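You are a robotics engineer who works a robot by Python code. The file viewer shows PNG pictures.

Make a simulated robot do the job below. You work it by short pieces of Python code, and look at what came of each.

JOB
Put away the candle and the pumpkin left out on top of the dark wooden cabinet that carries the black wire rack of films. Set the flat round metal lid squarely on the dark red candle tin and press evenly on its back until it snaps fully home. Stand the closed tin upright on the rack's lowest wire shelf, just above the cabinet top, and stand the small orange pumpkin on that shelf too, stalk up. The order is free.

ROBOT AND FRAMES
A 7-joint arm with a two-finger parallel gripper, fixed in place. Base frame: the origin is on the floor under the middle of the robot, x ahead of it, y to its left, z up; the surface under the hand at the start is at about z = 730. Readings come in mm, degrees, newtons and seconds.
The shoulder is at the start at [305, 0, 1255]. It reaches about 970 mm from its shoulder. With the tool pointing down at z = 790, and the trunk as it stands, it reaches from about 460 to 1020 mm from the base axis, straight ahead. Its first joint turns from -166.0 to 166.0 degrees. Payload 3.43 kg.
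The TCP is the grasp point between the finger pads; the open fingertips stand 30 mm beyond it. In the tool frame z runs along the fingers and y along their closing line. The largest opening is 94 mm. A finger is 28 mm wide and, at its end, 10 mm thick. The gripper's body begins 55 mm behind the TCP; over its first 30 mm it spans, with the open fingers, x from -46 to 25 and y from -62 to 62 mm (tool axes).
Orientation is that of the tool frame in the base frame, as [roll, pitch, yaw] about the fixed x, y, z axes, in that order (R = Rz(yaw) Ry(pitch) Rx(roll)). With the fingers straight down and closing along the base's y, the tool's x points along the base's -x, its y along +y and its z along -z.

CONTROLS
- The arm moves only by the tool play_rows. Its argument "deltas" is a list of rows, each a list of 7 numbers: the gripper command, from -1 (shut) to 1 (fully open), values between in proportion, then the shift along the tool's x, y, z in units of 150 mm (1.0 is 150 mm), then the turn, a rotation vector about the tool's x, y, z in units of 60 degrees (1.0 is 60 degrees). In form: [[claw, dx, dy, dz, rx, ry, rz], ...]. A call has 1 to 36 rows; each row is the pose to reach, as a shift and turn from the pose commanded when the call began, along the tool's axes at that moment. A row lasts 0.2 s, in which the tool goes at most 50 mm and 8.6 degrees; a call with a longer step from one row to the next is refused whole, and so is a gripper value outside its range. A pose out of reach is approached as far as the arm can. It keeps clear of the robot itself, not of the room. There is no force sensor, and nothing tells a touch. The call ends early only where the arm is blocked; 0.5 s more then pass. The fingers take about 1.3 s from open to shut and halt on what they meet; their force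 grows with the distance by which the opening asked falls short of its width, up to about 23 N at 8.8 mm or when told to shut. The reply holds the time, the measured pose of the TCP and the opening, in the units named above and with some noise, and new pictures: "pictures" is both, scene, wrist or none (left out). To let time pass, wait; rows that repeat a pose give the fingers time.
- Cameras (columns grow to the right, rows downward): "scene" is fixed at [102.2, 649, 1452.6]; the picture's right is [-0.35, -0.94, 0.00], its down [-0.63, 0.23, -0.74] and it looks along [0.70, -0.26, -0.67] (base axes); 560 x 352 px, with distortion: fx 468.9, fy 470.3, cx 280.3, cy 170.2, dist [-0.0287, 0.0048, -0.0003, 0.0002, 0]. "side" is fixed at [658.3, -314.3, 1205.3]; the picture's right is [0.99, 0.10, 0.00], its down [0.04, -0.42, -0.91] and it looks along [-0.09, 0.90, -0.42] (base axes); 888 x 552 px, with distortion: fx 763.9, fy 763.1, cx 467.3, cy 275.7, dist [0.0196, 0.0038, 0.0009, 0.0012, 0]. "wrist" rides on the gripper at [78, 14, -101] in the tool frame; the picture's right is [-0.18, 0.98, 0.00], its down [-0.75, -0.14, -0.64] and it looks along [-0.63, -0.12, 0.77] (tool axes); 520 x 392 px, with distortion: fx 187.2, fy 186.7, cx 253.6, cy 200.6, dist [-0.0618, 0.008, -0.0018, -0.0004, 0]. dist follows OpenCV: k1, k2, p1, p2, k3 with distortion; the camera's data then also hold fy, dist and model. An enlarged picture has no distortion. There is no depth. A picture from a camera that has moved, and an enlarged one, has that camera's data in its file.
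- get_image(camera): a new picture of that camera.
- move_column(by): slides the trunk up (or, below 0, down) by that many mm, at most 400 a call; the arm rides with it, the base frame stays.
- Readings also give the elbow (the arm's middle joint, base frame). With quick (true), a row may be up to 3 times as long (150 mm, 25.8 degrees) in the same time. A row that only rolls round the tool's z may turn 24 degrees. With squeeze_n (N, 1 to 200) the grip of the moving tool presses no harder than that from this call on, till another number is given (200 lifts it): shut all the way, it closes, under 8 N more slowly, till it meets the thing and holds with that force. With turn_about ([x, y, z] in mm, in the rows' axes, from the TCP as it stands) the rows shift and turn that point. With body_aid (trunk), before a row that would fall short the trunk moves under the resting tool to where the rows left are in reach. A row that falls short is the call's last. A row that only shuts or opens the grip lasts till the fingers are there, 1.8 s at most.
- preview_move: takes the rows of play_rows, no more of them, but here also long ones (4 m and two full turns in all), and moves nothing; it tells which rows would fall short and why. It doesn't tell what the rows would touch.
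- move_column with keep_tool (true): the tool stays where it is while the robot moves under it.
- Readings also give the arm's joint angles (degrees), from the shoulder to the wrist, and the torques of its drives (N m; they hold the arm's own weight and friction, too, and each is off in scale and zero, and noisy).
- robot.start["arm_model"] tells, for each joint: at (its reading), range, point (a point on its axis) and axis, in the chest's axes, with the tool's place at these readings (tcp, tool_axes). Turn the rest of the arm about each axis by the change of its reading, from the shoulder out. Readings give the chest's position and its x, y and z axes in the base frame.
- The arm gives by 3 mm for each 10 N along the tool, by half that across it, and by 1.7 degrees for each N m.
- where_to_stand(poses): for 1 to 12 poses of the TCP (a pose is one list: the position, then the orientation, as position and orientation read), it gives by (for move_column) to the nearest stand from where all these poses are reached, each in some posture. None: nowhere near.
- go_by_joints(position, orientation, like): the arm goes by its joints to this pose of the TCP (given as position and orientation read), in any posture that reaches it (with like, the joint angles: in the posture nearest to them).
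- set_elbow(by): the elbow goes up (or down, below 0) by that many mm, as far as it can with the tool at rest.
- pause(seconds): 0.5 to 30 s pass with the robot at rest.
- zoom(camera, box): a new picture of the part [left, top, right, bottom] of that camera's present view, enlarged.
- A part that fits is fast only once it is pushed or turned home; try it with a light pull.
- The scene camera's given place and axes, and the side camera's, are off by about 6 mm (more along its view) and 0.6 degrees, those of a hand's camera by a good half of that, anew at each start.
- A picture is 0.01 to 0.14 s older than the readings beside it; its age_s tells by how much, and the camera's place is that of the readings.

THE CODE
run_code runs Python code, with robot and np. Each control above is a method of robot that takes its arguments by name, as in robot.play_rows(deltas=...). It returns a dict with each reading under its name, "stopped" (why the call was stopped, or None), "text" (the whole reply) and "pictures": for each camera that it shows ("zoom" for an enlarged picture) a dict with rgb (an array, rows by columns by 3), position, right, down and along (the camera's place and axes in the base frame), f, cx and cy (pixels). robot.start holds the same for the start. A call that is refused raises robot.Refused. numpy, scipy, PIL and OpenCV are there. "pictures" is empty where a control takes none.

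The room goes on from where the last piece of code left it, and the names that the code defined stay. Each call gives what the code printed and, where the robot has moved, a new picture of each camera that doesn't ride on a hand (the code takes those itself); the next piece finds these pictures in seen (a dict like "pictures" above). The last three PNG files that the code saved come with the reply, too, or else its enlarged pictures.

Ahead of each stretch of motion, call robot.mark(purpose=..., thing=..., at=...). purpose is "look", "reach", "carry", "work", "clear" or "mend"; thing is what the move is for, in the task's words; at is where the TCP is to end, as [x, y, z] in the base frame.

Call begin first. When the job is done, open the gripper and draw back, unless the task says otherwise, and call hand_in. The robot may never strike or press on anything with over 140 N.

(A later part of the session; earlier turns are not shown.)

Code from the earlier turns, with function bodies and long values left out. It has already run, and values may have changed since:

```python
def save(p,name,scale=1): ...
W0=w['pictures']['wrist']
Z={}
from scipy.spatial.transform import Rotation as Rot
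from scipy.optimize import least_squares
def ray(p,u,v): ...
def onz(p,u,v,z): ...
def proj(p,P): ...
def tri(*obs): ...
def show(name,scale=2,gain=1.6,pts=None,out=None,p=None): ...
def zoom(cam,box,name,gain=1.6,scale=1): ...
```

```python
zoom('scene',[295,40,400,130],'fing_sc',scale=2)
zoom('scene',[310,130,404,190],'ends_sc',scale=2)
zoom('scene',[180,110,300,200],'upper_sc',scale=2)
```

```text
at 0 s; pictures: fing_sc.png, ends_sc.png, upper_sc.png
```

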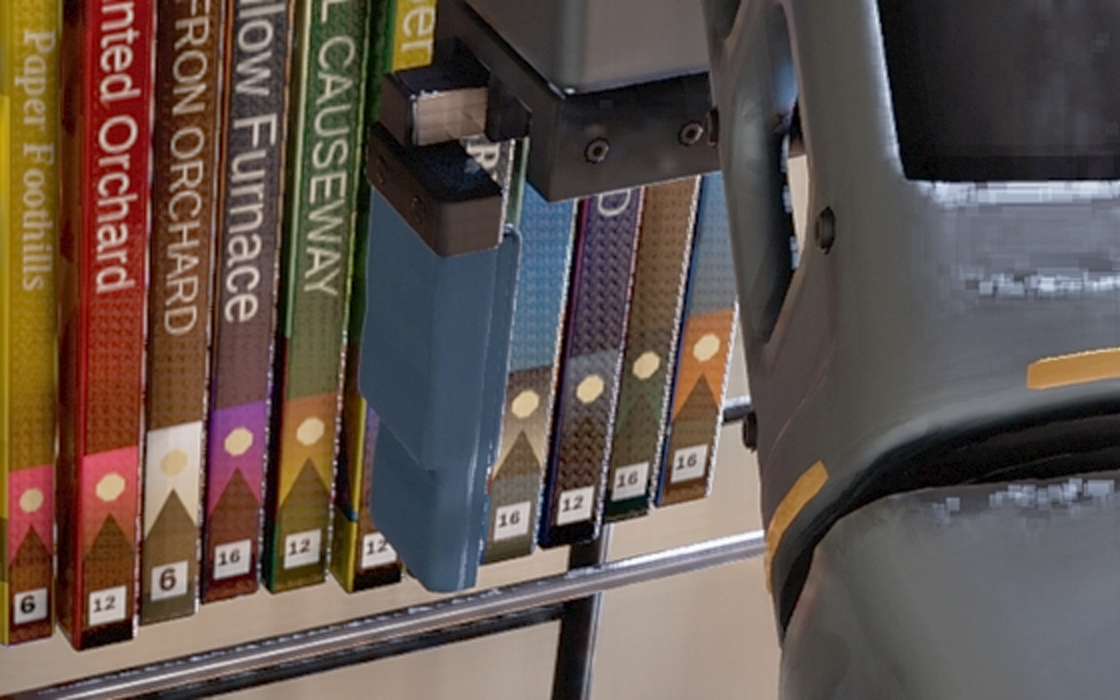

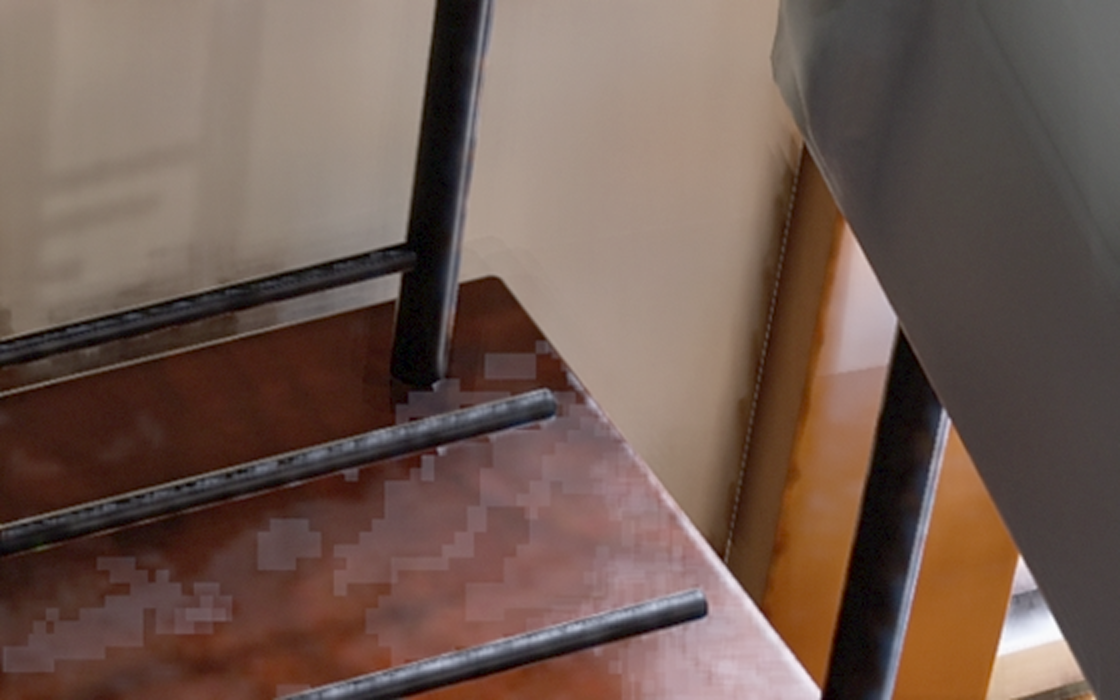

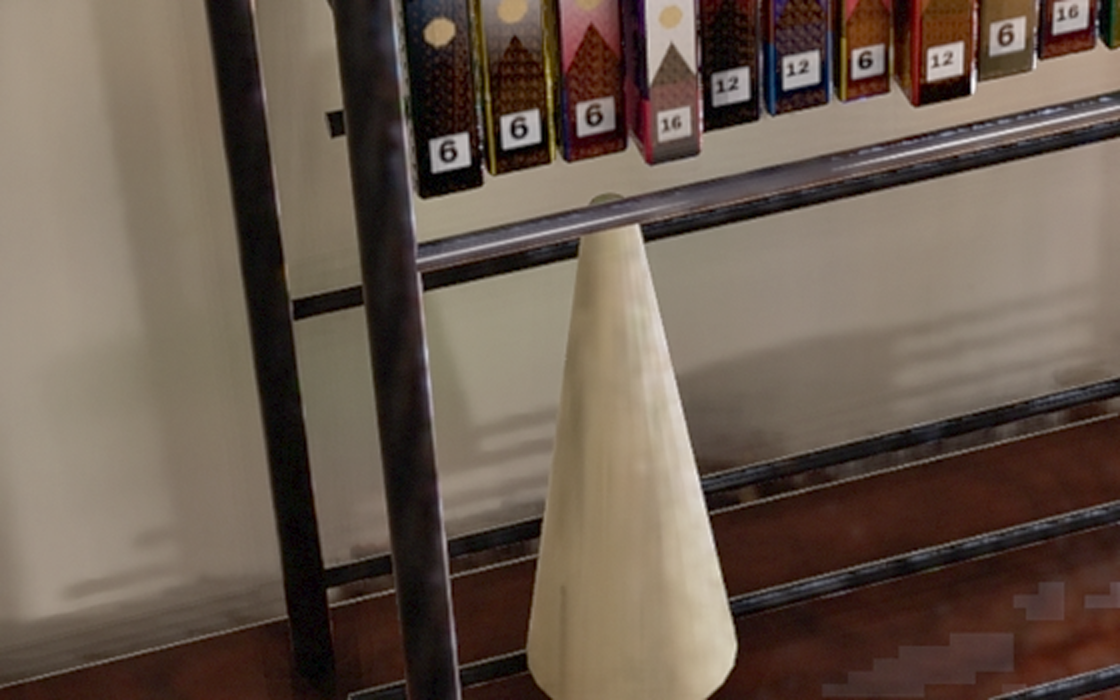

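```python
CAM={}   # picture name -> camera
SC={}
for n in Z:
    CAM[n]='side' if n.endswith('_side') or n=='b' else 'scene' if n.endswith('_sc') or n=='a' else 'wrist'
    SC[n]=1.3 if n.endswith('_side') else 2 if len(n)>1 else 1
Z['side0']=robot.start['pictures']['side'];CAM['side0']='side';SC['side0']=1
Z['scene0']=robot.start['pictures']['scene'];CAM['scene0']='scene';SC['scene0']=2.5
Z['w0']=W0;CAM['w0']='wrist';SC['w0']=2
def corr(p,c):
    A=np.stack([p['right'],p['down'],p['along']],1)
    U,_,Vt=np.linalg.svd(A);A=U@Vt
    q=dict(p);q['position']=p['position']+A@c[:3]
    B=A@Rot.from_rotvec(np.radians(c[3:6])).as_matrix()
    q['right'],q['down'],q['along']=B.T
    return q
def px(n,uv): return (np.array(uv,float)+.5)/SC[n]-.5
def rays(p,uv):
    uv=np.atleast_2d(uv)
    if 'dist' in p: return np.array([ray(p,*a)[1] for a in uv])
    d=np.outer((uv[:,0]-p['cx'])/p['f'],p['right'])+np.outer((uv[:,1]-p['cy'])/p.get('fy',p['f']),p['down'])+p['along']
    return d/np.linalg.norm(d,axis=1)[:,None]
def circ(c,r,n=90):
    t=np.linspace(0,2*np.pi,n,endpoint=False);return np.array(c)+r*np.stack([np.cos(t),np.sin(t),0*t],1)
def circ_res(p,uv,c,r):
    d=rays(p,uv);o=p['position'];X=o+d*((c[2]-o[2])/d[:,2])[:,None]
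    v=X[:,:2]-c[:2];L=np.linalg.norm(v,axis=1);t=np.stack([-v[:,1],v[:,0],0*L],1)/L[:,None]
    n=np.cross(t,d);n/=np.linalg.norm(n,axis=1)[:,None]
    k=np.abs((n[:,:2]*v).sum(1)/L)
    return (L-r)*k
def pt_res(p,uv,X):
    z=(X-p['position'])@p['along']
    return (proj(p,X)[0]-uv)*z/p['f']
PT=[('wickT','tin_side',(531,238),.3),('wickB','tin_side',(529,282),.3),('wickT','tin_sc',(476,290),.3),('wickB','tin_sc',(473,322),.3),('wickT','tin_w',(521,266),.5),('wickB','tin_w',(522,256),.5),
('w2R','ends_side',(378,367),.3),('w2R','ends_sc',(704,603),.5),('w2R','tin_w',(293,581),.5),
('w3R','ends_side',(737,393),.3),('w3R','ends_sc',(553,403),.5),('w3R','tin_w',(345,729),.5),
('w2L','pump_side',(405,366),.5),('w2L','pump_sc',(702,258),.5),('w2L','pump_w',(286,467),.5),
('w3L','pump_sc',(623,56),.5),('w3L','pump_w',(254,671),.5),
('stalk','pump_side',(329,146),.3),('stalk','pump_sc',(389,328),.3),('stalk','pump_w',(596,384),.5),
('cone','upper_side',(531,347),.5),('cone','upper_sc',(608,206),1),
('fFR','ends_side',(75,490),1),('fFR','tin_sc',(745,238),1),('fFR','tin_w',(261,403),1),
('fFL','pump_sc',(778,553),1),('fFL','pump_w',(264,238),1),
('fRL','pump_side',(930,523),1),('fRL','pump_sc',(577,12),1),
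('u1L','pump_w',(1012,712),2),('u1L','upper_sc',(412,262),2),
('cRL','pump_side',(924,170),1),('cRL','scene0',(293,529),2),
('cFR','side0',(292,531),2),('cFR','scene0',(1120,722),3),('cFR','w0',(312,46),3),
('cFL','side0',(406,265),2),('cRR','ends_sc',(498,276),1)]
CI=[('tinT','tin_side',[(322,187),(335,152),(370,118),(430,91),(520,78),(600,86),(680,117),(720,147),(345,236),(400,273),(480,300),(560,308),(640,295),(700,267)]),
('tinB','tin_side',[(330,557),(380,601),(450,630),(530,639),(620,626),(690,590)]),
('tinT','tin_sc',[(291,245),(305,190),(360,140),(455,116),(560,134),(640,185),(678,270),(660,330),(600,377),(510,397),(400,377),(325,322)]),
('tinB','tin_sc',[(268,480),(300,550),(380,612),(470,631),(560,611),(620,550)]),
('tinT','tin_w',[(361,265),(385,175),(440,119),(510,99),(590,119),(650,178),(677,265),(655,355),(595,415),(520,435),(440,412),(385,352)]),
('lidT','lid_side',[(220,355),(250,285),(330,220),(440,182),(560,170),(680,186),(790,230),(860,288),(250,425),(330,480),(440,512),(550,521),(670,506),(780,467)]),
('lidB','lid_side',[(540,591),(440,582),(340,553),(270,510),(650,582),(745,553)]),
('lidT','lid_sc',[(272,350),(290,268),(340,203),(440,143),(550,123),(660,143),(760,200),(825,280),(851,370),(835,460),(780,540),(680,594),(570,610),(450,590),(350,532),(290,440)]),
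('lidB','lid_sc',[(570,657),(480,644),(390,602),(660,645),(750,600)]),
('lidT','lid_w',[(265,450),(282,330),(330,225),(400,148),(480,98),(550,85),(630,108),(700,175),(740,270),(747,360),(728,480),(680,580),(610,658),(530,703),(455,715),(380,693),(310,628),(275,540)])]
def Rof(o): return Rot.from_euler('xyz',o,degrees=True).as_matrix()
T0p=np.array(robot.start['position']);T0R=Rof(robot.start['orientation'])
KN=[('fing_side',(526,640),T0p+T0R@[0,-54,30],1.0),('fing_side',(657,499),T0p+T0R@[-13.5,47,30],1.2),('fing_sc',(470,590),T0p+T0R@[13.5,48,30],2)]
V={'scene':np.zeros(6),'side':np.zeros(6),'wrist':np.zeros(6),'zt':np.array([730.]),'tin':np.array([635,309,805,38.]),'lid':np.array([565,440,742,41,41.]),
'wickT':[636,309,792],'wickB':[636,309,785],'w2R':[728,209,762],'w3R':[788,209,762],'w2L':[728,540,762],'w3L':[788,540,762],'stalk':[711,606,783],'cone':[778,468,916],'fFR':[677,207,730],'fFL':[677,540,730],'fRL':[838,540,730],'u1L':[677,540,1000],'cRL':[860,720,730],'cFR':[490,180,730],'cFL':[490,720,730],'cRR':[860,180,730]}
V={k:np.array(v,float) for k,v in V.items()}
EXTRA=[]
def resid(V,detail=False):
    out=[]
    P={}
    def pic(n):
        if n not in P:
            P[n]=corr(Z[n],V[CAM[n]])
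            if n in POSE:
                P[n]['position']=P[n]['position']+V[POSE[n]][:3]
                M=Rot.from_rotvec(np.radians(V[POSE[n]][3:])).as_matrix()
                for k in('right','down','along'):P[n][k]=M@P[n][k]
        return P[n]
    for c,sp,sa in(('scene',4,.4),('side',4,.4),('wrist',2.2,.25)):
        out.append((c,V[c]/np.array([sp,sp,sp*1.6,sa,sa,sa])))
    for k in set(POSE.values()): out.append((k,V[k]/np.array([.4,.4,.4,.1,.1,.1])))
    for k,n,uv,s in PT: out.append((k+n,pt_res(pic(n),px(n,uv),V[k])/s))
    zt=V['zt'][0];t=V['tin'];l=V['lid']
    C={'tinT':(t[:3],t[3]),'tinB':(np.r_[t[:2],zt],t[3]),'lidT':(l[:3],l[3]),'lidB':(np.r_[l[:2],zt],l[4])}
    for k,n,uv in CI: out.append((k+n,circ_res(pic(n),px(n,uv),*C[k])/.6))
    for n,uv,X,s in KN: out.append(('kn'+n,pt_res(pic(n),px(n,uv),X)/s))
    out.append(('wick',np.r_[V['wickT'][:2]-t[:2],V['wickB'][:2]-t[:2]]/.3))
    out.append(('wz',np.array([V[k][2]-V['w2R'][2] for k in('w3R','w2L','w3L')])/.3))
    out.append(('fz',np.array([V[k][2]-V['fFR'][2] for k in('fFL','fRL')])/.5))
    out.append(('cz',np.array([V[k][2]-zt for k in('cRL','cFR','cFL','cRR')])/.7))
    out.append(('post',(V['u1L'][:2]-V['fFL'][:2])/3))
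    out.append(('zt',(V['zt']-730)/5))
    for f in EXTRA: out+=f(V,pic)
    if detail:
        for k,r in out:
            if np.abs(r).max()>2: print(k,r.round(1))
    return np.concatenate([r for k,r in out])
POSE={}
def solve():
    global V,SD
    ks=list(V);ix=np.cumsum([0]+[len(V[k]) for k in ks])
    un=lambda x:{k:x[ix[i]:ix[i+1]] for i,k in enumerate(ks)}
    s=least_squares(lambda x:resid(un(x)),np.concatenate([V[k] for k in ks]),loss='soft_l1',f_scale=2,x_scale='jac')
    V=un(s.x);SD=un(np.sqrt(np.diag(np.linalg.pinv(s.jac.T@s.jac))))
    print('cost',s.cost,len(s.fun));resid(V,True)
np.set_printoptions(suppress=True,precision=2,linewidth=150)
solve()
for k in V: print(k,V[k].round(2),SD[k].round(1))
```

```text
cost 27.58985625698887 225
cFRscene0 [ 2.6 -1.5]
tinBtin_sc [-0.5 -2.1 -0.6  0.1  0.1 -0.7]
scene [-0.52 -2.84 -0.6   0.53  0.45 -0.18] [2.4 2.5 4.3 0.2 0.2 0.1]
side [ 0.85  4.36  2.18  0.03 -0.02 -0.43] [2.  1.6 4.1 0.1 0.2 0.2]
wrist [ 0.31 -0.66  4.22  0.21  0.11  0.05] [1.5 1.3 1.4 0.2 0.2 0.2]
zt [730.17] [2.2]
tin [638.03 303.68 808.37  41.87] [1.1 1.6 1.7 0.3]
lid [548.86 428.89 741.27  44.74  44.76] [1.3 1.7 2.1 0.3 0.5]
wickT [638.05 303.91 796.17] [1.1 1.6 1.8]
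wickB [638.   303.73 785.85] [1.1 1.6 1.8]
w2R [729.1  203.56 767.66] [1.3 1.9 2. ]
w3R [789.08 203.64 767.73] [1.6 2.  2. ]
w2L [728.87 533.99 767.68] [1.5 2.2 2. ]
w3L [789.28 534.29 767.64] [1.8 2.3 2. ]
stalk [713.49 597.23 787.92] [1.5 2.4 1.9]
cone [779.71 459.76 920.15] [1.5 2.1 1.3]
fFR [679.42 203.36 735.78] [1.4 2.  2.3]
fFL [679.11 534.21 735.69] [1.6 2.2 2.3]
fRL [838.66 535.27 735.83] [2.2 2.5 2.3]
u1L [679.08 530.78 996.72] [2.2 2.5 2.3]
cRL [866.49 728.18 730.08] [2.6 3.6 2.3]
cFR [460.89 171.87 729.8 ] [2.2 3.  2.3]
cFL [459.29 728.05 730.17] [3.  6.1 2.3]
cRR [866.66 171.32 730.17] [2.8 2.6 2.3]
at 0 s; pictures: none, as the robot has not moved
```

```python
def pic(n):
    q=corr(Z[n],V[CAM[n]])
    if n in POSE:
        q['position']=q['position']+V[POSE[n]][:3]
        M=Rot.from_rotvec(np.radians(V[POSE[n]][3:])).as_matrix()
        for k in('right','down','along'):q[k]=M@q[k]
    return q
def fitcirc(obs,x0,fix={}):
    free=[i for i in range(4) if i not in fix]
    def full(x):
        y=np.array(x0,float);y[free]=x
        for i,v in fix.items():y[i]=v
        return y
    f=lambda x:np.concatenate([circ_res(pic(n),px(n,uv),full(x)[:3],full(x)[3]) for n,uv in obs])
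    s=least_squares(f,np.array(x0,float)[free]);return full(s.x),float(np.sqrt(np.mean(s.fun**2)).round(2))
print('pump top',fitcirc([('pump_sc',[(258,400),(300,303),(360,272),(420,262),(500,290),(538,370),(490,448),(385,480),(300,457)]),('pump_side',[(300,141),(380,148),(440,178),(440,225),(360,248),(290,241)]),('pump_w',[(490,325),(555,268),(630,260),(680,310),(670,385),(520,482),(455,440)])],[713,597,775,25]))
print('pump eq',fitcirc([('pump_sc',[(212,450),(222,515),(260,560),(340,596),(440,585),(530,555),(590,485),(604,435),(590,372)]),('pump_side',[(280,351),(350,356),(440,340),(480,322),(490,282)]),('pump_w',[(367,400),(385,455),(430,490),(410,272),(480,217),(540,198),(620,192),(660,225)])],[713,597,752,35]))
print('pump bot',fitcirc([('pump_side',[(275,418),(340,425),(390,418)]),('pump_sc',[(345,622),(385,632),(440,624),(495,608)])],[713,597,730,25],{0:713.5,1:597.2,2:730.2}))
print('cone base',fitcirc([('pump_side',[(547,530),(570,567),(640,602),(720,614),(800,603),(845,568)]),('pump_sc',[(853,15),(890,58),(975,80),(1060,58),(1105,18)])],[780,460,770,30],{0:779.7,1:459.8}))
def T(*o): return tri(*[(pic(n),*px(n,uv)) for n,uv in o])
def OZ(n,uv,z): return onz(pic(n),*px(n,uv),z).round(1)
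def OA(n,uv,ax,val):
    o,d=ray(pic(n),*px(n,uv));return (o+d*(val-o[ax])/d[ax]).round(1)
print('wire1',OZ('tin_w',(350,419),767.7),OZ('tin_w',(900,312),767.7),OZ('pump_w',(100,305),767.7),OZ('tin_sc',(150,320),767.7),OZ('pump_sc',(950,392),767.7),OZ('pump_side',(160,368),767.7))
print('upper wires',OA('upper_side',(453,434),1,203.5),OA('upper_side',(829,450),1,203.5))
print('dvd corner',T(('upper_side',(226,285)),('fing_sc',(708,497))))
print('wall corner',T(('pump_side',(897,160)),('pump_w',(903,472))))
print('left wall/floor', OZ('side0',(240,533),0),OZ('side0',(175,527),0))
q=pic('side0');a=Z['side0']['rgb']
show('side0',1.5,1.8,out='side0',pts=[(circ(V['tin'][:3],V['tin'][3]),(0,255,0))],p=q)
```

```text
pump top (array([713.63, 596.6 , 776.49,  27.04]), 0.57)
pump eq (array([713.55, 596.69, 755.28,  37.89]), 1.04)
pump bot (array([713.5 , 597.2 , 730.2 ,  25.12]), 1.43)
cone base (array([779.7 , 459.8 , 771.59,  27.81]), 0.27)
wire1 [679.1 238.8 767.7] [678.4 410.  767.7] [678.  482.1 767.7] [678.4 363.3 767.7] [679.2 498.2 767.7] [678.2 526.5 767.7]
upper wires [729.  203.5 997.4] [788.7 203.5 997.5]
dvd corner (array([ 694.4,  262.8, 1001.1]), [0.4, 0.4])
wall corner (array([839.9, 778.8, 691.2]), [34.8, 34.8])
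left wall/floor [ 46.1 898.5   0. ] [-100.7  900.9    0. ]
at 0 s; pictures: side0.png
```

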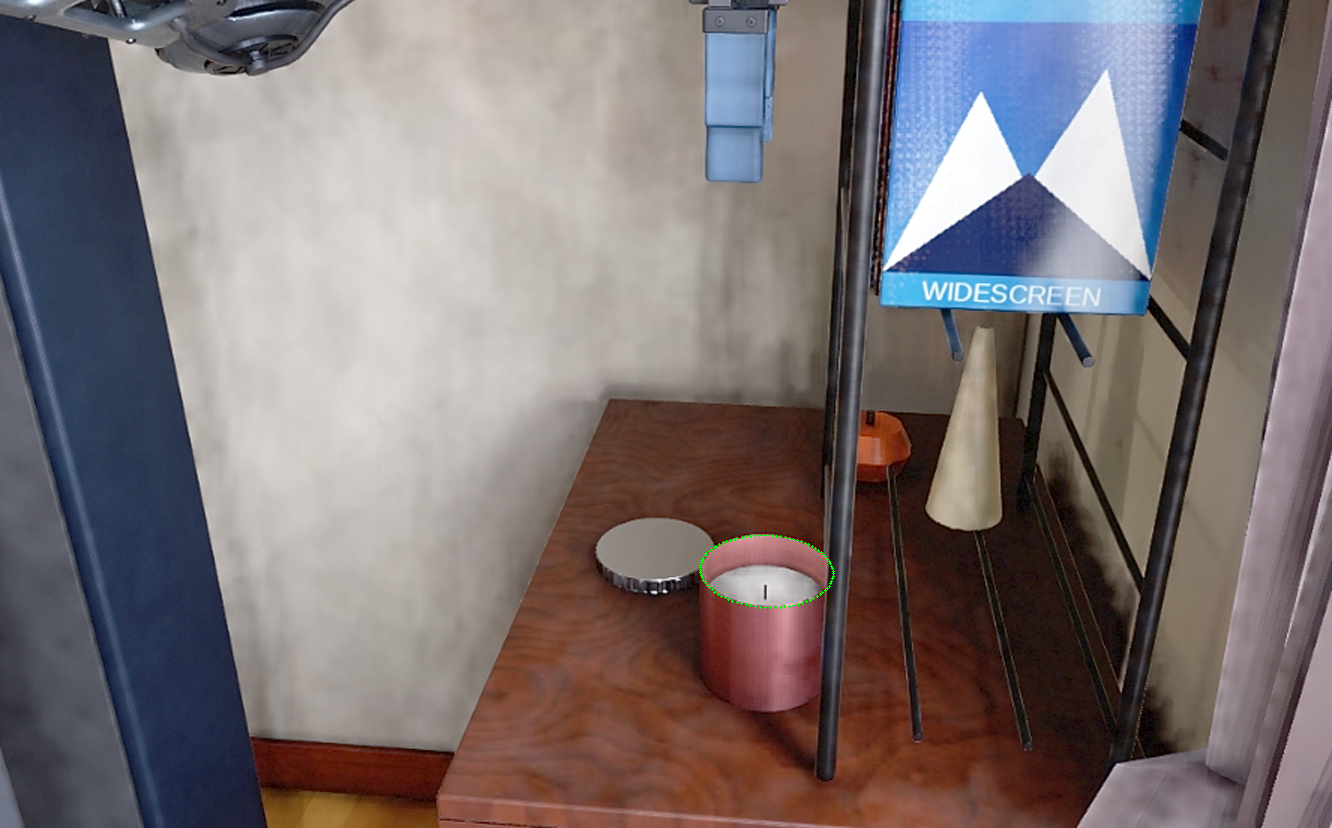

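```python
from scipy.spatial.transform import Slerp
from scipy.interpolate import PchipInterpolator
R0=np.diag([-1.,1,-1])
def RT(tilt,yaw=0,roll=0): return Rot.from_euler('z',yaw,degrees=True).as_matrix()@Rot.from_euler('y',-tilt,degrees=True).as_matrix()@R0@Rot.from_euler('z',roll,degrees=True).as_matrix()
def eul(R): return Rot.from_matrix(R).as_euler('xyz',degrees=True).round(2).tolist()
CMD={'p':T0p.copy(),'R':T0R.copy(),'g':1.0}
def torows(poses):
    p0,Ra=CMD['p'],CMD['R']
    return [[float(g)]+(Ra.T@(np.array(p)-p0)/150).tolist()+(np.degrees(Rot.from_matrix(Ra.T@R).as_rotvec())/60).tolist() for p,R,g in poses]
AM=robot.start['arm_model']
def fk(q,chest):
    Rr=np.eye(3);t=np.zeros(3);pts=[];axs=[]
    for i in range(7):
        a=np.array(AM['axis'][i]);a=a/np.linalg.norm(a);c=np.array(AM['point'][i])
        pts.append(Rr@c+t+chest);axs.append(Rr@a)
        M=Rot.from_rotvec(a*np.radians(q[i]-AM['at'][i])).as_matrix()
        t=Rr@(c-M@c)+t;Rr=Rr@M
    return Rr@np.array(AM['tcp'])+t+chest,Rr@np.array(AM['tool_axes']).T,np.array(pts),np.array(axs)
seq=[([540,429,795],RT(12),1),([546,429,764],RT(12),1),([560,400,860],RT(12),1),([634,304,836],RT(12),1),([630,304,870],RT(12),1),([580,304,820],RT(45),1),([623,304,773],RT(45),1),([610,304,830],RT(45),1),([760,275,815],RT(45,-12),1),([600,320,900],RT(45,-10),1),([600,640,850],RT(40,-25),1),([708,600,765],RT(40,-25),1),([600,640,830],RT(40,-25),1),([600,390,830],RT(40,0),1),([735,375,805],RT(40,0),1)]
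r=robot.preview_move(deltas=torows(seq))
print(r)
```

```text
{'stopped': None, 'text': "would fall short: row 6, 9, 11, 12, 13 (row 6: the arm would meet the robot's body; short by 16.0 mm and 8.0 degrees; another posture of the arm reaches the last pose; with body_aid the robot looks for a place from which the rows are in reach)", 'would fall short': "row 6, 9, 11, 12, 13 (row 6: the arm would meet the robot's body; short by 16.0 mm and 8.0 degrees; another posture of the arm reaches the last pose; with body_aid the robot looks for a place from which the rows are in reach)", 'pictures': {}}
at 0 s; pictures: scene, side
```

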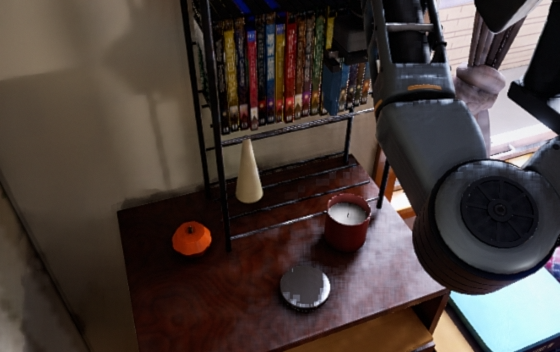

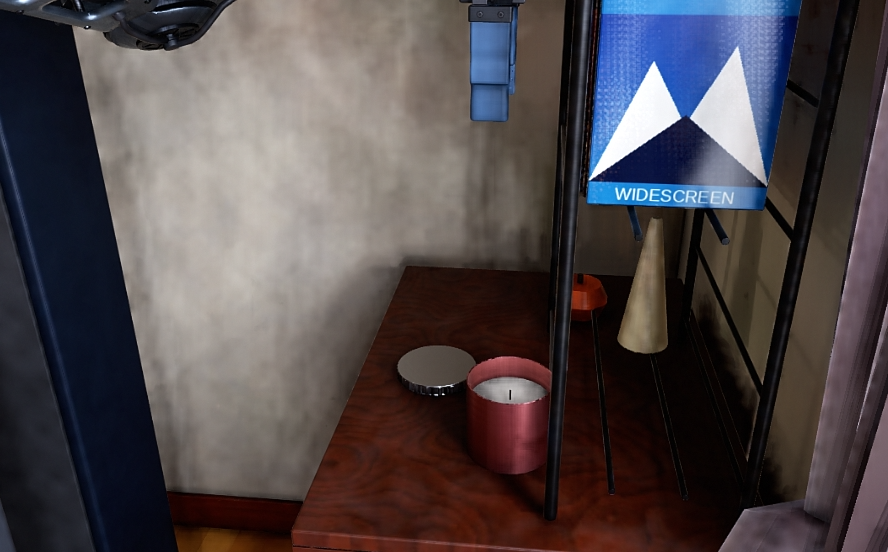

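```python
chest=np.array(robot.start['chest position']);q0=np.array(robot.start['joint angles'])
lim=np.array(AM['range'])
def dik(q,p,R,chest,n=40):
    q=q.copy()
    pa,Ra,_,_=fk(q,chest);sl=Slerp([0,1],Rot.from_matrix([Ra,R]))
    for k in range(n+8):
        s=min(1,(k+1)/n);pt=pa+(np.array(p)-pa)*s;Rt=sl(s).as_matrix()
        P,Rr,pts,axs=fk(q,chest)
        J=np.vstack([np.cross(axs,P-pts).T/300,axs.T])
        e=np.r_[(pt-P)/300,Rot.from_matrix(Rt@Rr.T).as_rotvec()]
        q+=np.degrees(J.T@np.linalg.solve(J@J.T+1e-4*np.eye(6),e))
    P,Rr,pts,axs=fk(q,chest)
    return q,pts,np.linalg.norm(P-p)
for dz in(0,-100):
    q=q0.copy();print('trunk',dz)
    for p,R,g in seq:
        q,pts,e=dik(q,np.array(p,float),R,chest+[0,0,dz])
        print(p,q.round(0),'elb',pts[3].round(0),'wr',pts[5].round(0),round(e,1))
print(robot.where_to_stand(poses=[list(p)+eul(R) for p,R,g in [seq[i] for i in (1,3,6,8,11,14)]])['text'])
```

```text
trunk 0
[540, 429, 795] [-123.   51.   96.  103.  -55.  -82.   19.] elb [169. 283. 998.] wr [497. 429. 996.] 0.0
[546, 429, 764] [-122.   49.   97.   99.  -53.  -79.   21.] elb [178. 278. 988.] wr [503. 429. 965.] 0.0
[560, 400, 860] [-120.   54.   92.  112.  -57.  -89.   11.] elb [ 176.  299. 1013.] wr [ 517.  400. 1061.] 0.0
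[634, 304, 836] [-111.   48.   96.  116.  -49.  -91.   -3.] elb [237. 291. 980.] wr [ 591.  304. 1037.] 0.0
[630, 304, 870] [-110.   50.   93.  119.  -52.  -95.   -4.] elb [237. 301. 991.] wr [ 587.  304. 1071.] 0.0
[580, 304, 820] [-148.   42.  116.  122.  -54.  -56.   23.] elb [104. 165. 943.] wr [435. 304. 965.] 0.0
[623, 304, 773] [-143.   36.  115.  113.  -50.  -53.   24.] elb [146. 166. 920.] wr [478. 304. 918.] 0.0
[610, 304, 830] [-143.   39.  112.  121.  -51.  -59.   20.] elb [132. 175. 932.] wr [465. 304. 975.] 0.0
[760, 275, 815] [-109.   36.   93.  105.  -53.  -58.   23.] elb [267. 236. 927.] wr [618. 305. 960.] 0.0
[600, 320, 900] [-136.   45.   99.  123.  -67.  -67.   27.] elb [130. 221. 963.] wr [ 457.  345. 1045.] 0.0
[600, 640, 850] [ -88.   67.   71.   25. -104.  -79.   97.] elb [ 356.  373. 1106.] wr [ 481.  696. 1007.] 0.0
[708, 600, 765] [ -88.   73.  118.   54. -149.  -45.   88.] elb [ 354.  379. 1120.] wr [596. 563. 930.] 105.3
[600, 640, 830] [ -81.   71.  113.   11. -151.  -76.  108.] elb [ 400.  367. 1112.] wr [480. 694. 987.] 1.4
[600, 390, 830] [ -18.   49.   86.  -87. -168.  -98.  108.] elb [609.  60. 994.] wr [468. 390. 987.] 0.0
[735, 375, 805] [ -10.   54.   86.  -74. -165.  -80.   98.] elb [ 632.   21. 1017.] wr [603. 375. 962.] 0.0
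trunk -100
[540, 429, 795] [-121.   56.   87.  111.  -61.  -92.   14.] elb [166. 307. 930.] wr [497. 429. 996.] 0.0
[546, 429, 764] [-121.   54.   90.  108.  -59.  -90.   16.] elb [171. 300. 917.] wr [503. 429. 965.] 0.0
[560, 400, 860] [-117.   59.   82.  118.  -66.  -98.    6.] elb [182. 329. 953.] wr [ 517.  400. 1061.] 0.0
[634, 304, 836] [-106.   55.   86.  123.  -59.  -99.   -9.] elb [251. 330. 925.] wr [ 591.  304. 1037.] 0.0
[630, 304, 870] [-105.   57.   82.  125.  -63. -102.  -12.] elb [254. 341. 941.] wr [ 587.  304. 1071.] 0.0
[580, 304, 820] [-144.   40.  102.  132.  -57.  -72.   16.] elb [123. 179. 839.] wr [435. 304. 965.] 0.0
[623, 304, 773] [-140.   36.  104.  125.  -51.  -68.   18.] elb [157. 176. 821.] wr [478. 304. 918.] 0.0
[610, 304, 830] [-137.   38.   97.  131.  -54.  -74.   13.] elb [152. 197. 835.] wr [465. 304. 975.] 0.0
[760, 275, 815] [-104.   41.   84.  114.  -55.  -68.   13.] elb [277. 269. 852.] wr [618. 305. 960.] 0.0
[600, 320, 900] [-129.   46.   83.  130.  -71.  -79.   18.] elb [153. 254. 878.] wr [ 457.  345. 1045.] 0.0
[600, 640, 850] [-95.  69.  66.  45. -97. -84.  82.] elb [ 304.  383. 1022.] wr [ 481.  696. 1007.] 0.0
[708, 600, 765] [-81.  65.  66.  33. -97. -75.  85.] elb [395. 362. 998.] wr [589. 656. 922.] 0.0
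[600, 640, 830] [-95.  68.  66.  43. -97. -84.  84.] elb [ 310.  381. 1016.] wr [481. 696. 987.] 0.0
[600, 390, 830] [-128.   45.   86.  119.  -63.  -75.   18.] elb [159. 250. 870.] wr [468. 390. 987.] 0.0
[735, 375, 805] [-105.   45.   81.  107.  -54.  -69.    9.] elb [265. 290. 874.] wr [603. 375. 962.] 0.0
by: None
at 0 s; pictures: scene, side
```

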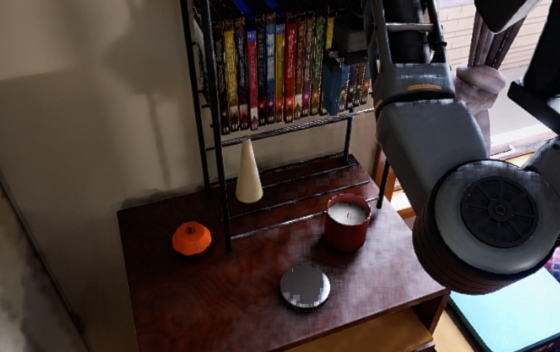

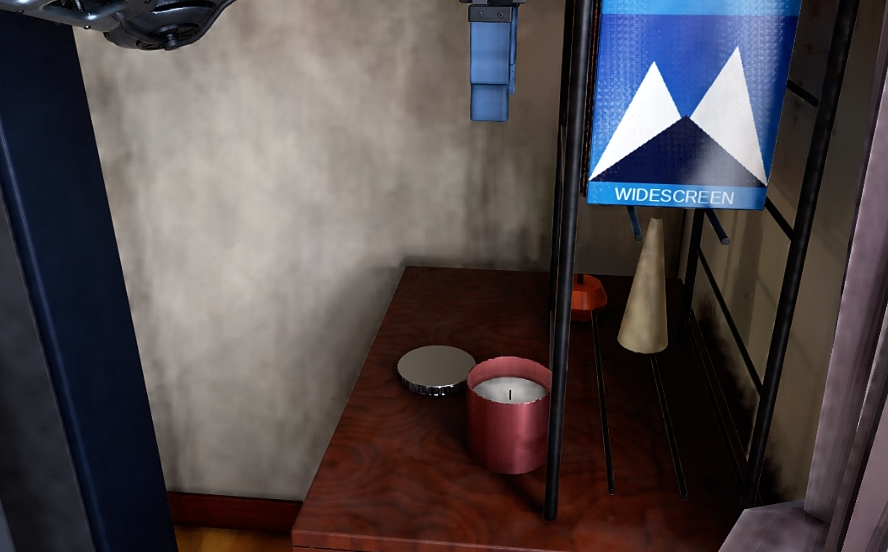

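```python
def wts(ps): return robot.where_to_stand(poses=[list(map(float,p))+eul(R) for p,R in ps])['text']
for i in (1,3,5,6,8,11,14):
    print(seq[i][0],wts([seq[i][:2]]))
for tilt in (10,20,30,40,50):
    print(tilt,[ (yaw,wts([([708,600,765],RT(tilt,yaw))])) for yaw in (-35,-25,-15,0)])
```

```text
[546, 429, 764] by: 0.0
[634, 304, 836] by: 0.0
[580, 304, 820] by: 0.0
[623, 304, 773] by: 0.0
[760, 275, 815] by: 0.0
[708, 600, 765] by: None
[735, 375, 805] by: 0.0
10 [(-35, 'by: None'), (-25, 'by: None'), (-15, 'by: None'), (0, 'by: -200.0')]
20 [(-35, 'by: None'), (-25, 'by: None'), (-15, 'by: None'), (0, 'by: -300.0')]
30 [(-35, 'by: None'), (-25, 'by: None'), (-15, 'by: None'), (0, 'by: -300.0')]
40 [(-35, 'by: None'), (-25, 'by: None'), (-15, 'by: None'), (0, 'by: -300.0')]
50 [(-35, 'by: None'), (-25, 'by: None'), (-15, 'by: -300.0'), (0, 'by: -300.0')]
at 0 s; pictures: scene, side
```

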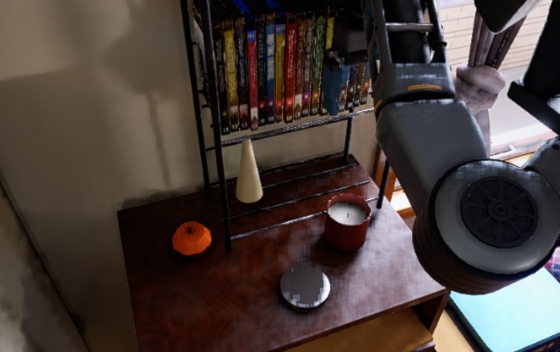

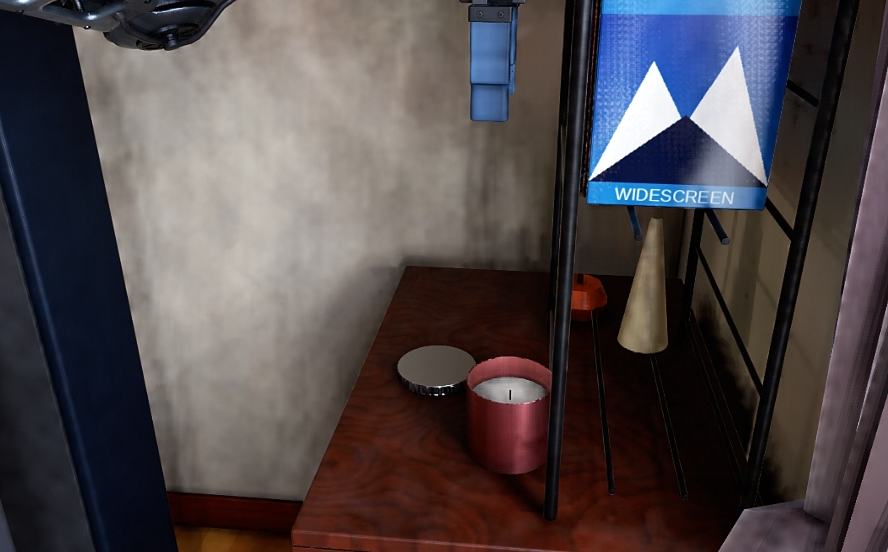

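```python
base=[([540,429,795],RT(12),1),([546,429,764],RT(12),1),([560,400,860],RT(12),1),([634,304,836],RT(12),1),([630,304,870],RT(12),1)]
for yaw in (0,-10,-15,-20,-30):
  for tilt in (40,45):
    d=np.array([np.cos(np.radians(yaw)),np.sin(np.radians(yaw)),0])
    c=np.array([638,304,0.])
    s=base+[(c-60*d+[0,0,850],RT(30,yaw),1),(c-55*d+[0,0,810],RT(tilt,yaw),1),(c-15*d+[0,0,773],RT(tilt,yaw),1),(c-22*d+[0,0,830],RT(tilt,yaw),1),(np.array([770,275,830])-15*d,RT(tilt,yaw),1),(np.array([770,275,813])-15*d,RT(tilt,yaw),1)]
    print(yaw,tilt,robot.preview_move(deltas=torows(s))['text'])
```

```text
0 40 would fall short: row 7 (row 7: the arm would meet the robot's body; short by 21.0 mm and 5.0 degrees; another posture of the arm reaches the last pose; with body_aid the robot looks for a place from which the rows are in reach)
0 45 would fall short: row 7 (row 7: the arm would meet the robot's body; short by 27.0 mm and 10.0 degrees; another posture of the arm reaches the last pose; with body_aid the robot looks for a place from which the rows are in reach)
-10 40 every row is in reach
-10 45 every row is in reach
-15 40 every row is in reach
-15 45 every row is in reach
-20 40 every row is in reach
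-20 45 every row is in reach
-30 40 every row is in reach
-30 45 every row is in reach
at 0 s; pictures: scene, side
```

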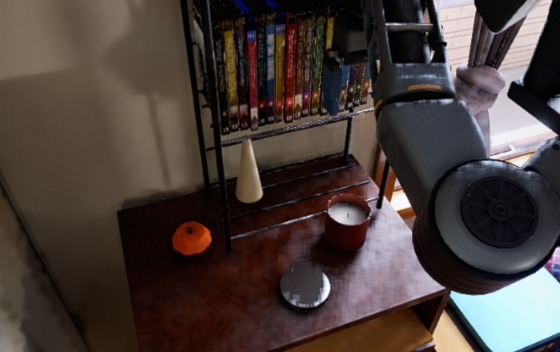

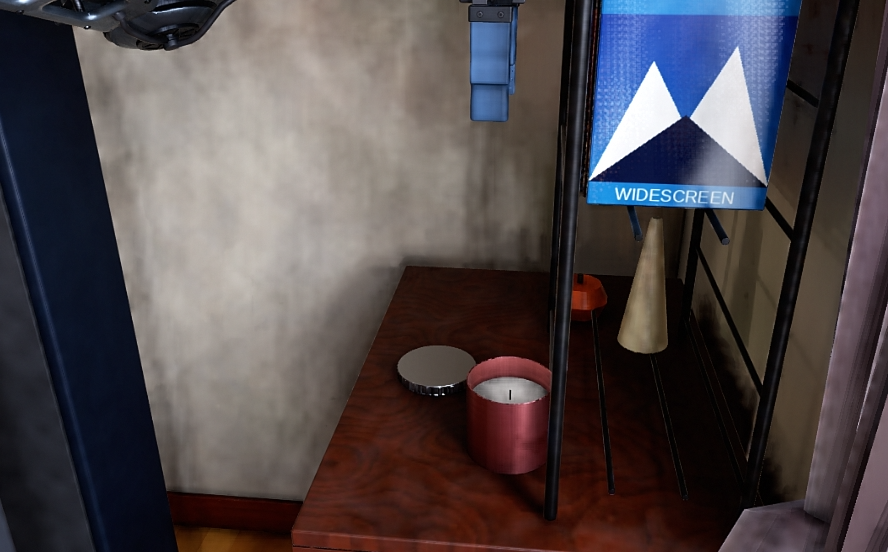

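```python
def plan(wps,v=36,w=7,ease=(3,4),start=None):
    """wps: list of (p,R,g); smooth path from the commanded pose"""
    st=start or (CMD['p'],CMD['R'],CMD['g'])
    W=[st]+list(wps)
    P=np.array([x[0] for x in W],float);Rs=[x[1] for x in W];G=np.array([x[2] for x in W],float)
    rv=np.array([Rot.from_matrix(Rs[0].T@R).as_rotvec() for R in Rs])
    seg=[max(np.linalg.norm(P[i+1]-P[i])/v,np.degrees(Rot.from_matrix(Rs[i].T@Rs[i+1]).magnitude())/w,.05) for i in range(len(W)-1)]
    t=np.r_[0,np.cumsum(seg)]
    f=PchipInterpolator(t,np.c_[P,rv,G])
    tt=np.linspace(0,t[-1],600);X=f(tt)
    ds=np.maximum(np.linalg.norm(np.diff(X[:,:3],axis=0),axis=1)/v,np.degrees(np.linalg.norm(np.diff(X[:,3:6],axis=0),axis=1))/w)+1e-9
    s=np.r_[0,np.cumsum(ds)];L=s[-1]
    n=1
    while True:
        k=np.arange(n);sp=np.minimum(1,np.minimum((k+1)/ease[0],(n-k)/ease[1]))
        if sp.sum()>=L: break
        n+=1
    u=np.cumsum(sp)/sp.sum()*L
    X=f(np.interp(u,s,tt))
    return [(x[:3],Rs[0]@Rot.from_rotvec(x[3:6]).as_matrix(),float(np.clip(x[6],-1,1))) for x in X]
LOG=[]
def play(poses,pictures='none',**kw):
    global last
    r=robot.play_rows(deltas=torows(poses),pictures=pictures,**kw)
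    CMD['p'],CMD['R'],CMD['g']=np.array(poses[-1][0],float),poses[-1][1],poses[-1][2]
    last=r;LOG.append(r)
    Rm=Rof(r['orientation'])
    print(len(poses),'rows; stopped',r['stopped'],'t',r['time_s'],'pos',r['position'],'err',(np.array(r['position'])-CMD['p']).round(1),'rot err',np.degrees(Rot.from_matrix(Rm@CMD['R'].T).as_rotvec()).round(2),'w',r['gripper_width'])
    print(' q',r['joint angles'],'tau',r['joint torques'],'elbow',r['elbow'],'chest',r['chest position'])
    return r
def prev(poses): print(len(poses),robot.preview_move(deltas=torows(poses))['text'])
RL=RT(12)
lidc=V['lid'][:3].copy()
# TCP for the grasp: finger centre line 3 mm ahead of the lid's axis, tip centre 4.3 mm above the top
tipG=np.array([lidc[0]+3.7,lidc[1],V['zt'][0]+4.3])
pG=tipG-RL[:,2]*30
pPre=pG+[0,0,22]
ps=plan([([570,385,960],RT(7),1),(pPre+[0,0,45],RL,1),(pPre,RL,1)])
prev(ps)
robot.mark(purpose='reach',thing='flat round metal lid',at=pG.round(1).tolist())
r=play(ps)
```

```text
12 every row is in reach
12 rows; stopped None t 3.5 pos [545.3, 428.6, 788.4] err [-1.  -0.3  2.6] rot err [ 0.  -0.1  0. ] w 93.8
 q [-121.0, 57.0, 101.2, 102.0, -58.4, -75.6, 15.2] tau [-0.9, 17.85, -9.69, 3.76, -0.14, 0.2, -0.02] elbow [166.9, 308.7, 1026.2] chest [306.0, 1.7, 1252.6]
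at 3 s; pictures: scene, side
```

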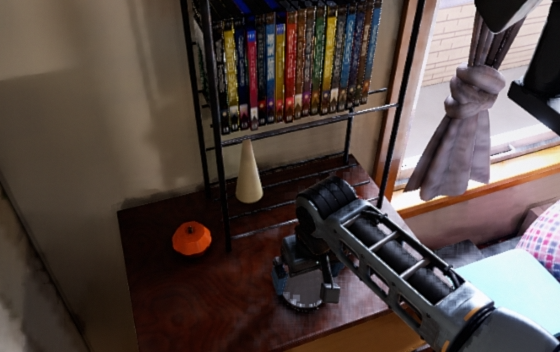

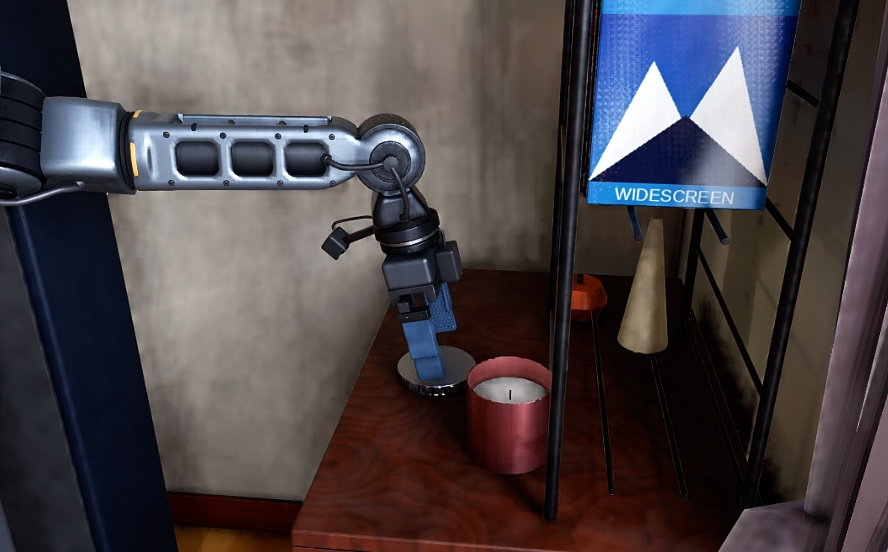

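```python
def snap(cam,box,name,scale=None,gain=1.6):
    scale=scale or (1.3 if cam=='side' else 2)
    if box is None:
        p=robot.get_image(camera=cam)['pictures'][cam];Z[name]=p;show(name,scale,gain)
    else: p=zoom(cam,box,name,gain,scale)
    CAM[name]=cam;SC[name]=scale
    return p
snap('wrist',None,'w1')
snap('side',[370,290,520,410],'s1')
snap('scene',[258,250,352,320],'c1')
print(Z['w1']['position'],Z['w1']['age_s'])
```

```text
[448.7 443.1 870.5] 0.038
at 3 s; pictures: w1.png, s1.png, c1.png
```

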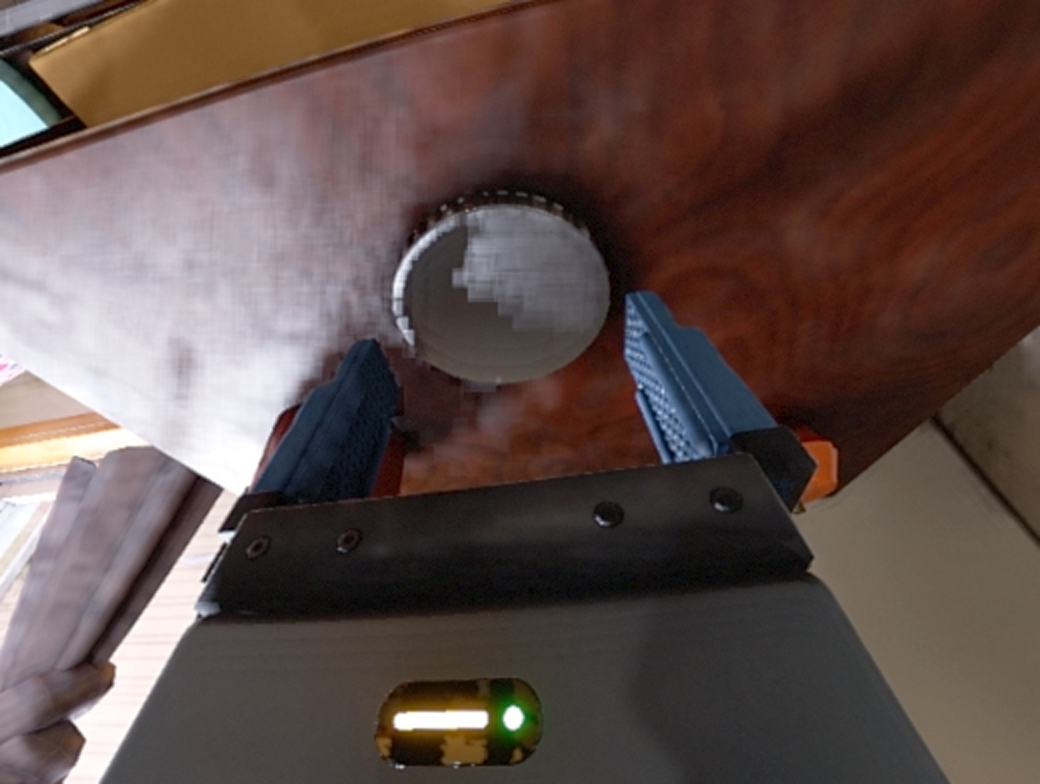

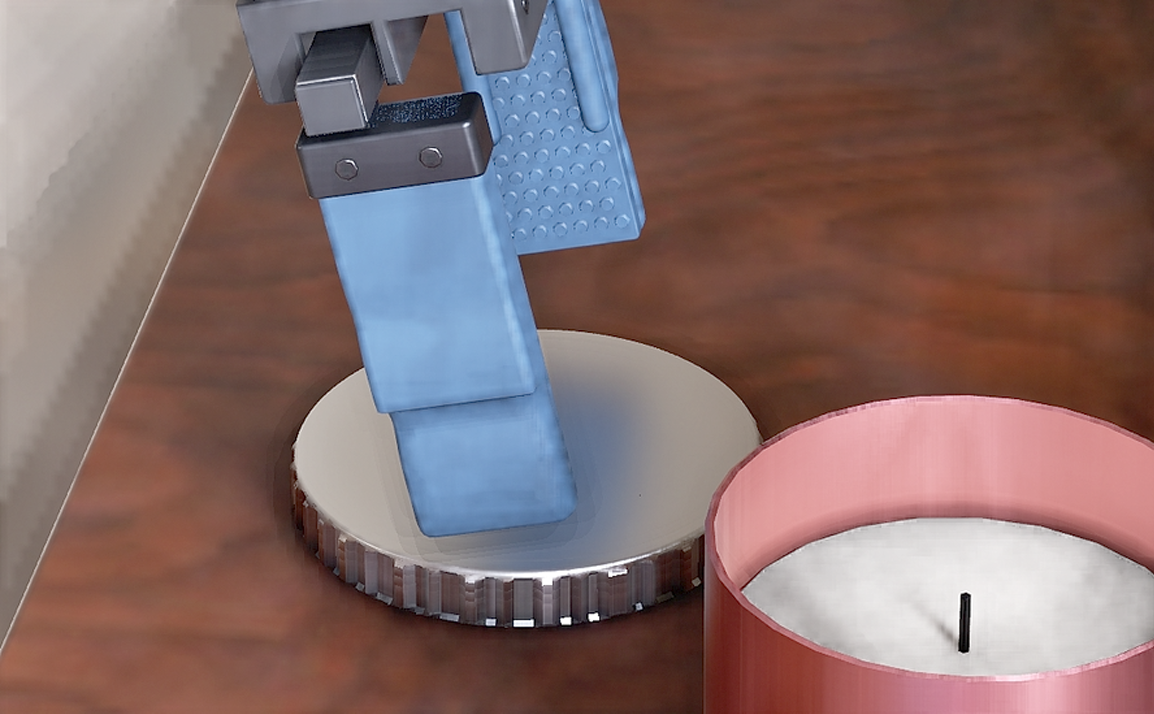

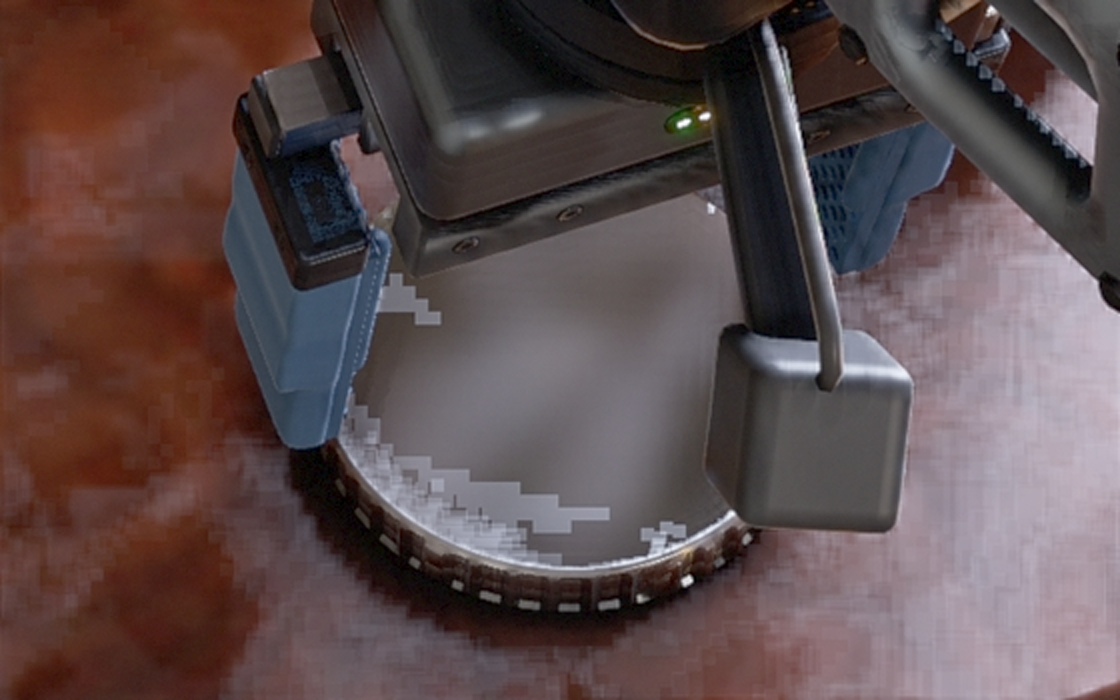

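```python
snap('wrist',[165,80,345,215],'w1z')
snap('side',[300,100,500,340],'s1hand')
```

```text
at 3 s; pictures: w1z.png, s1hand.png
```

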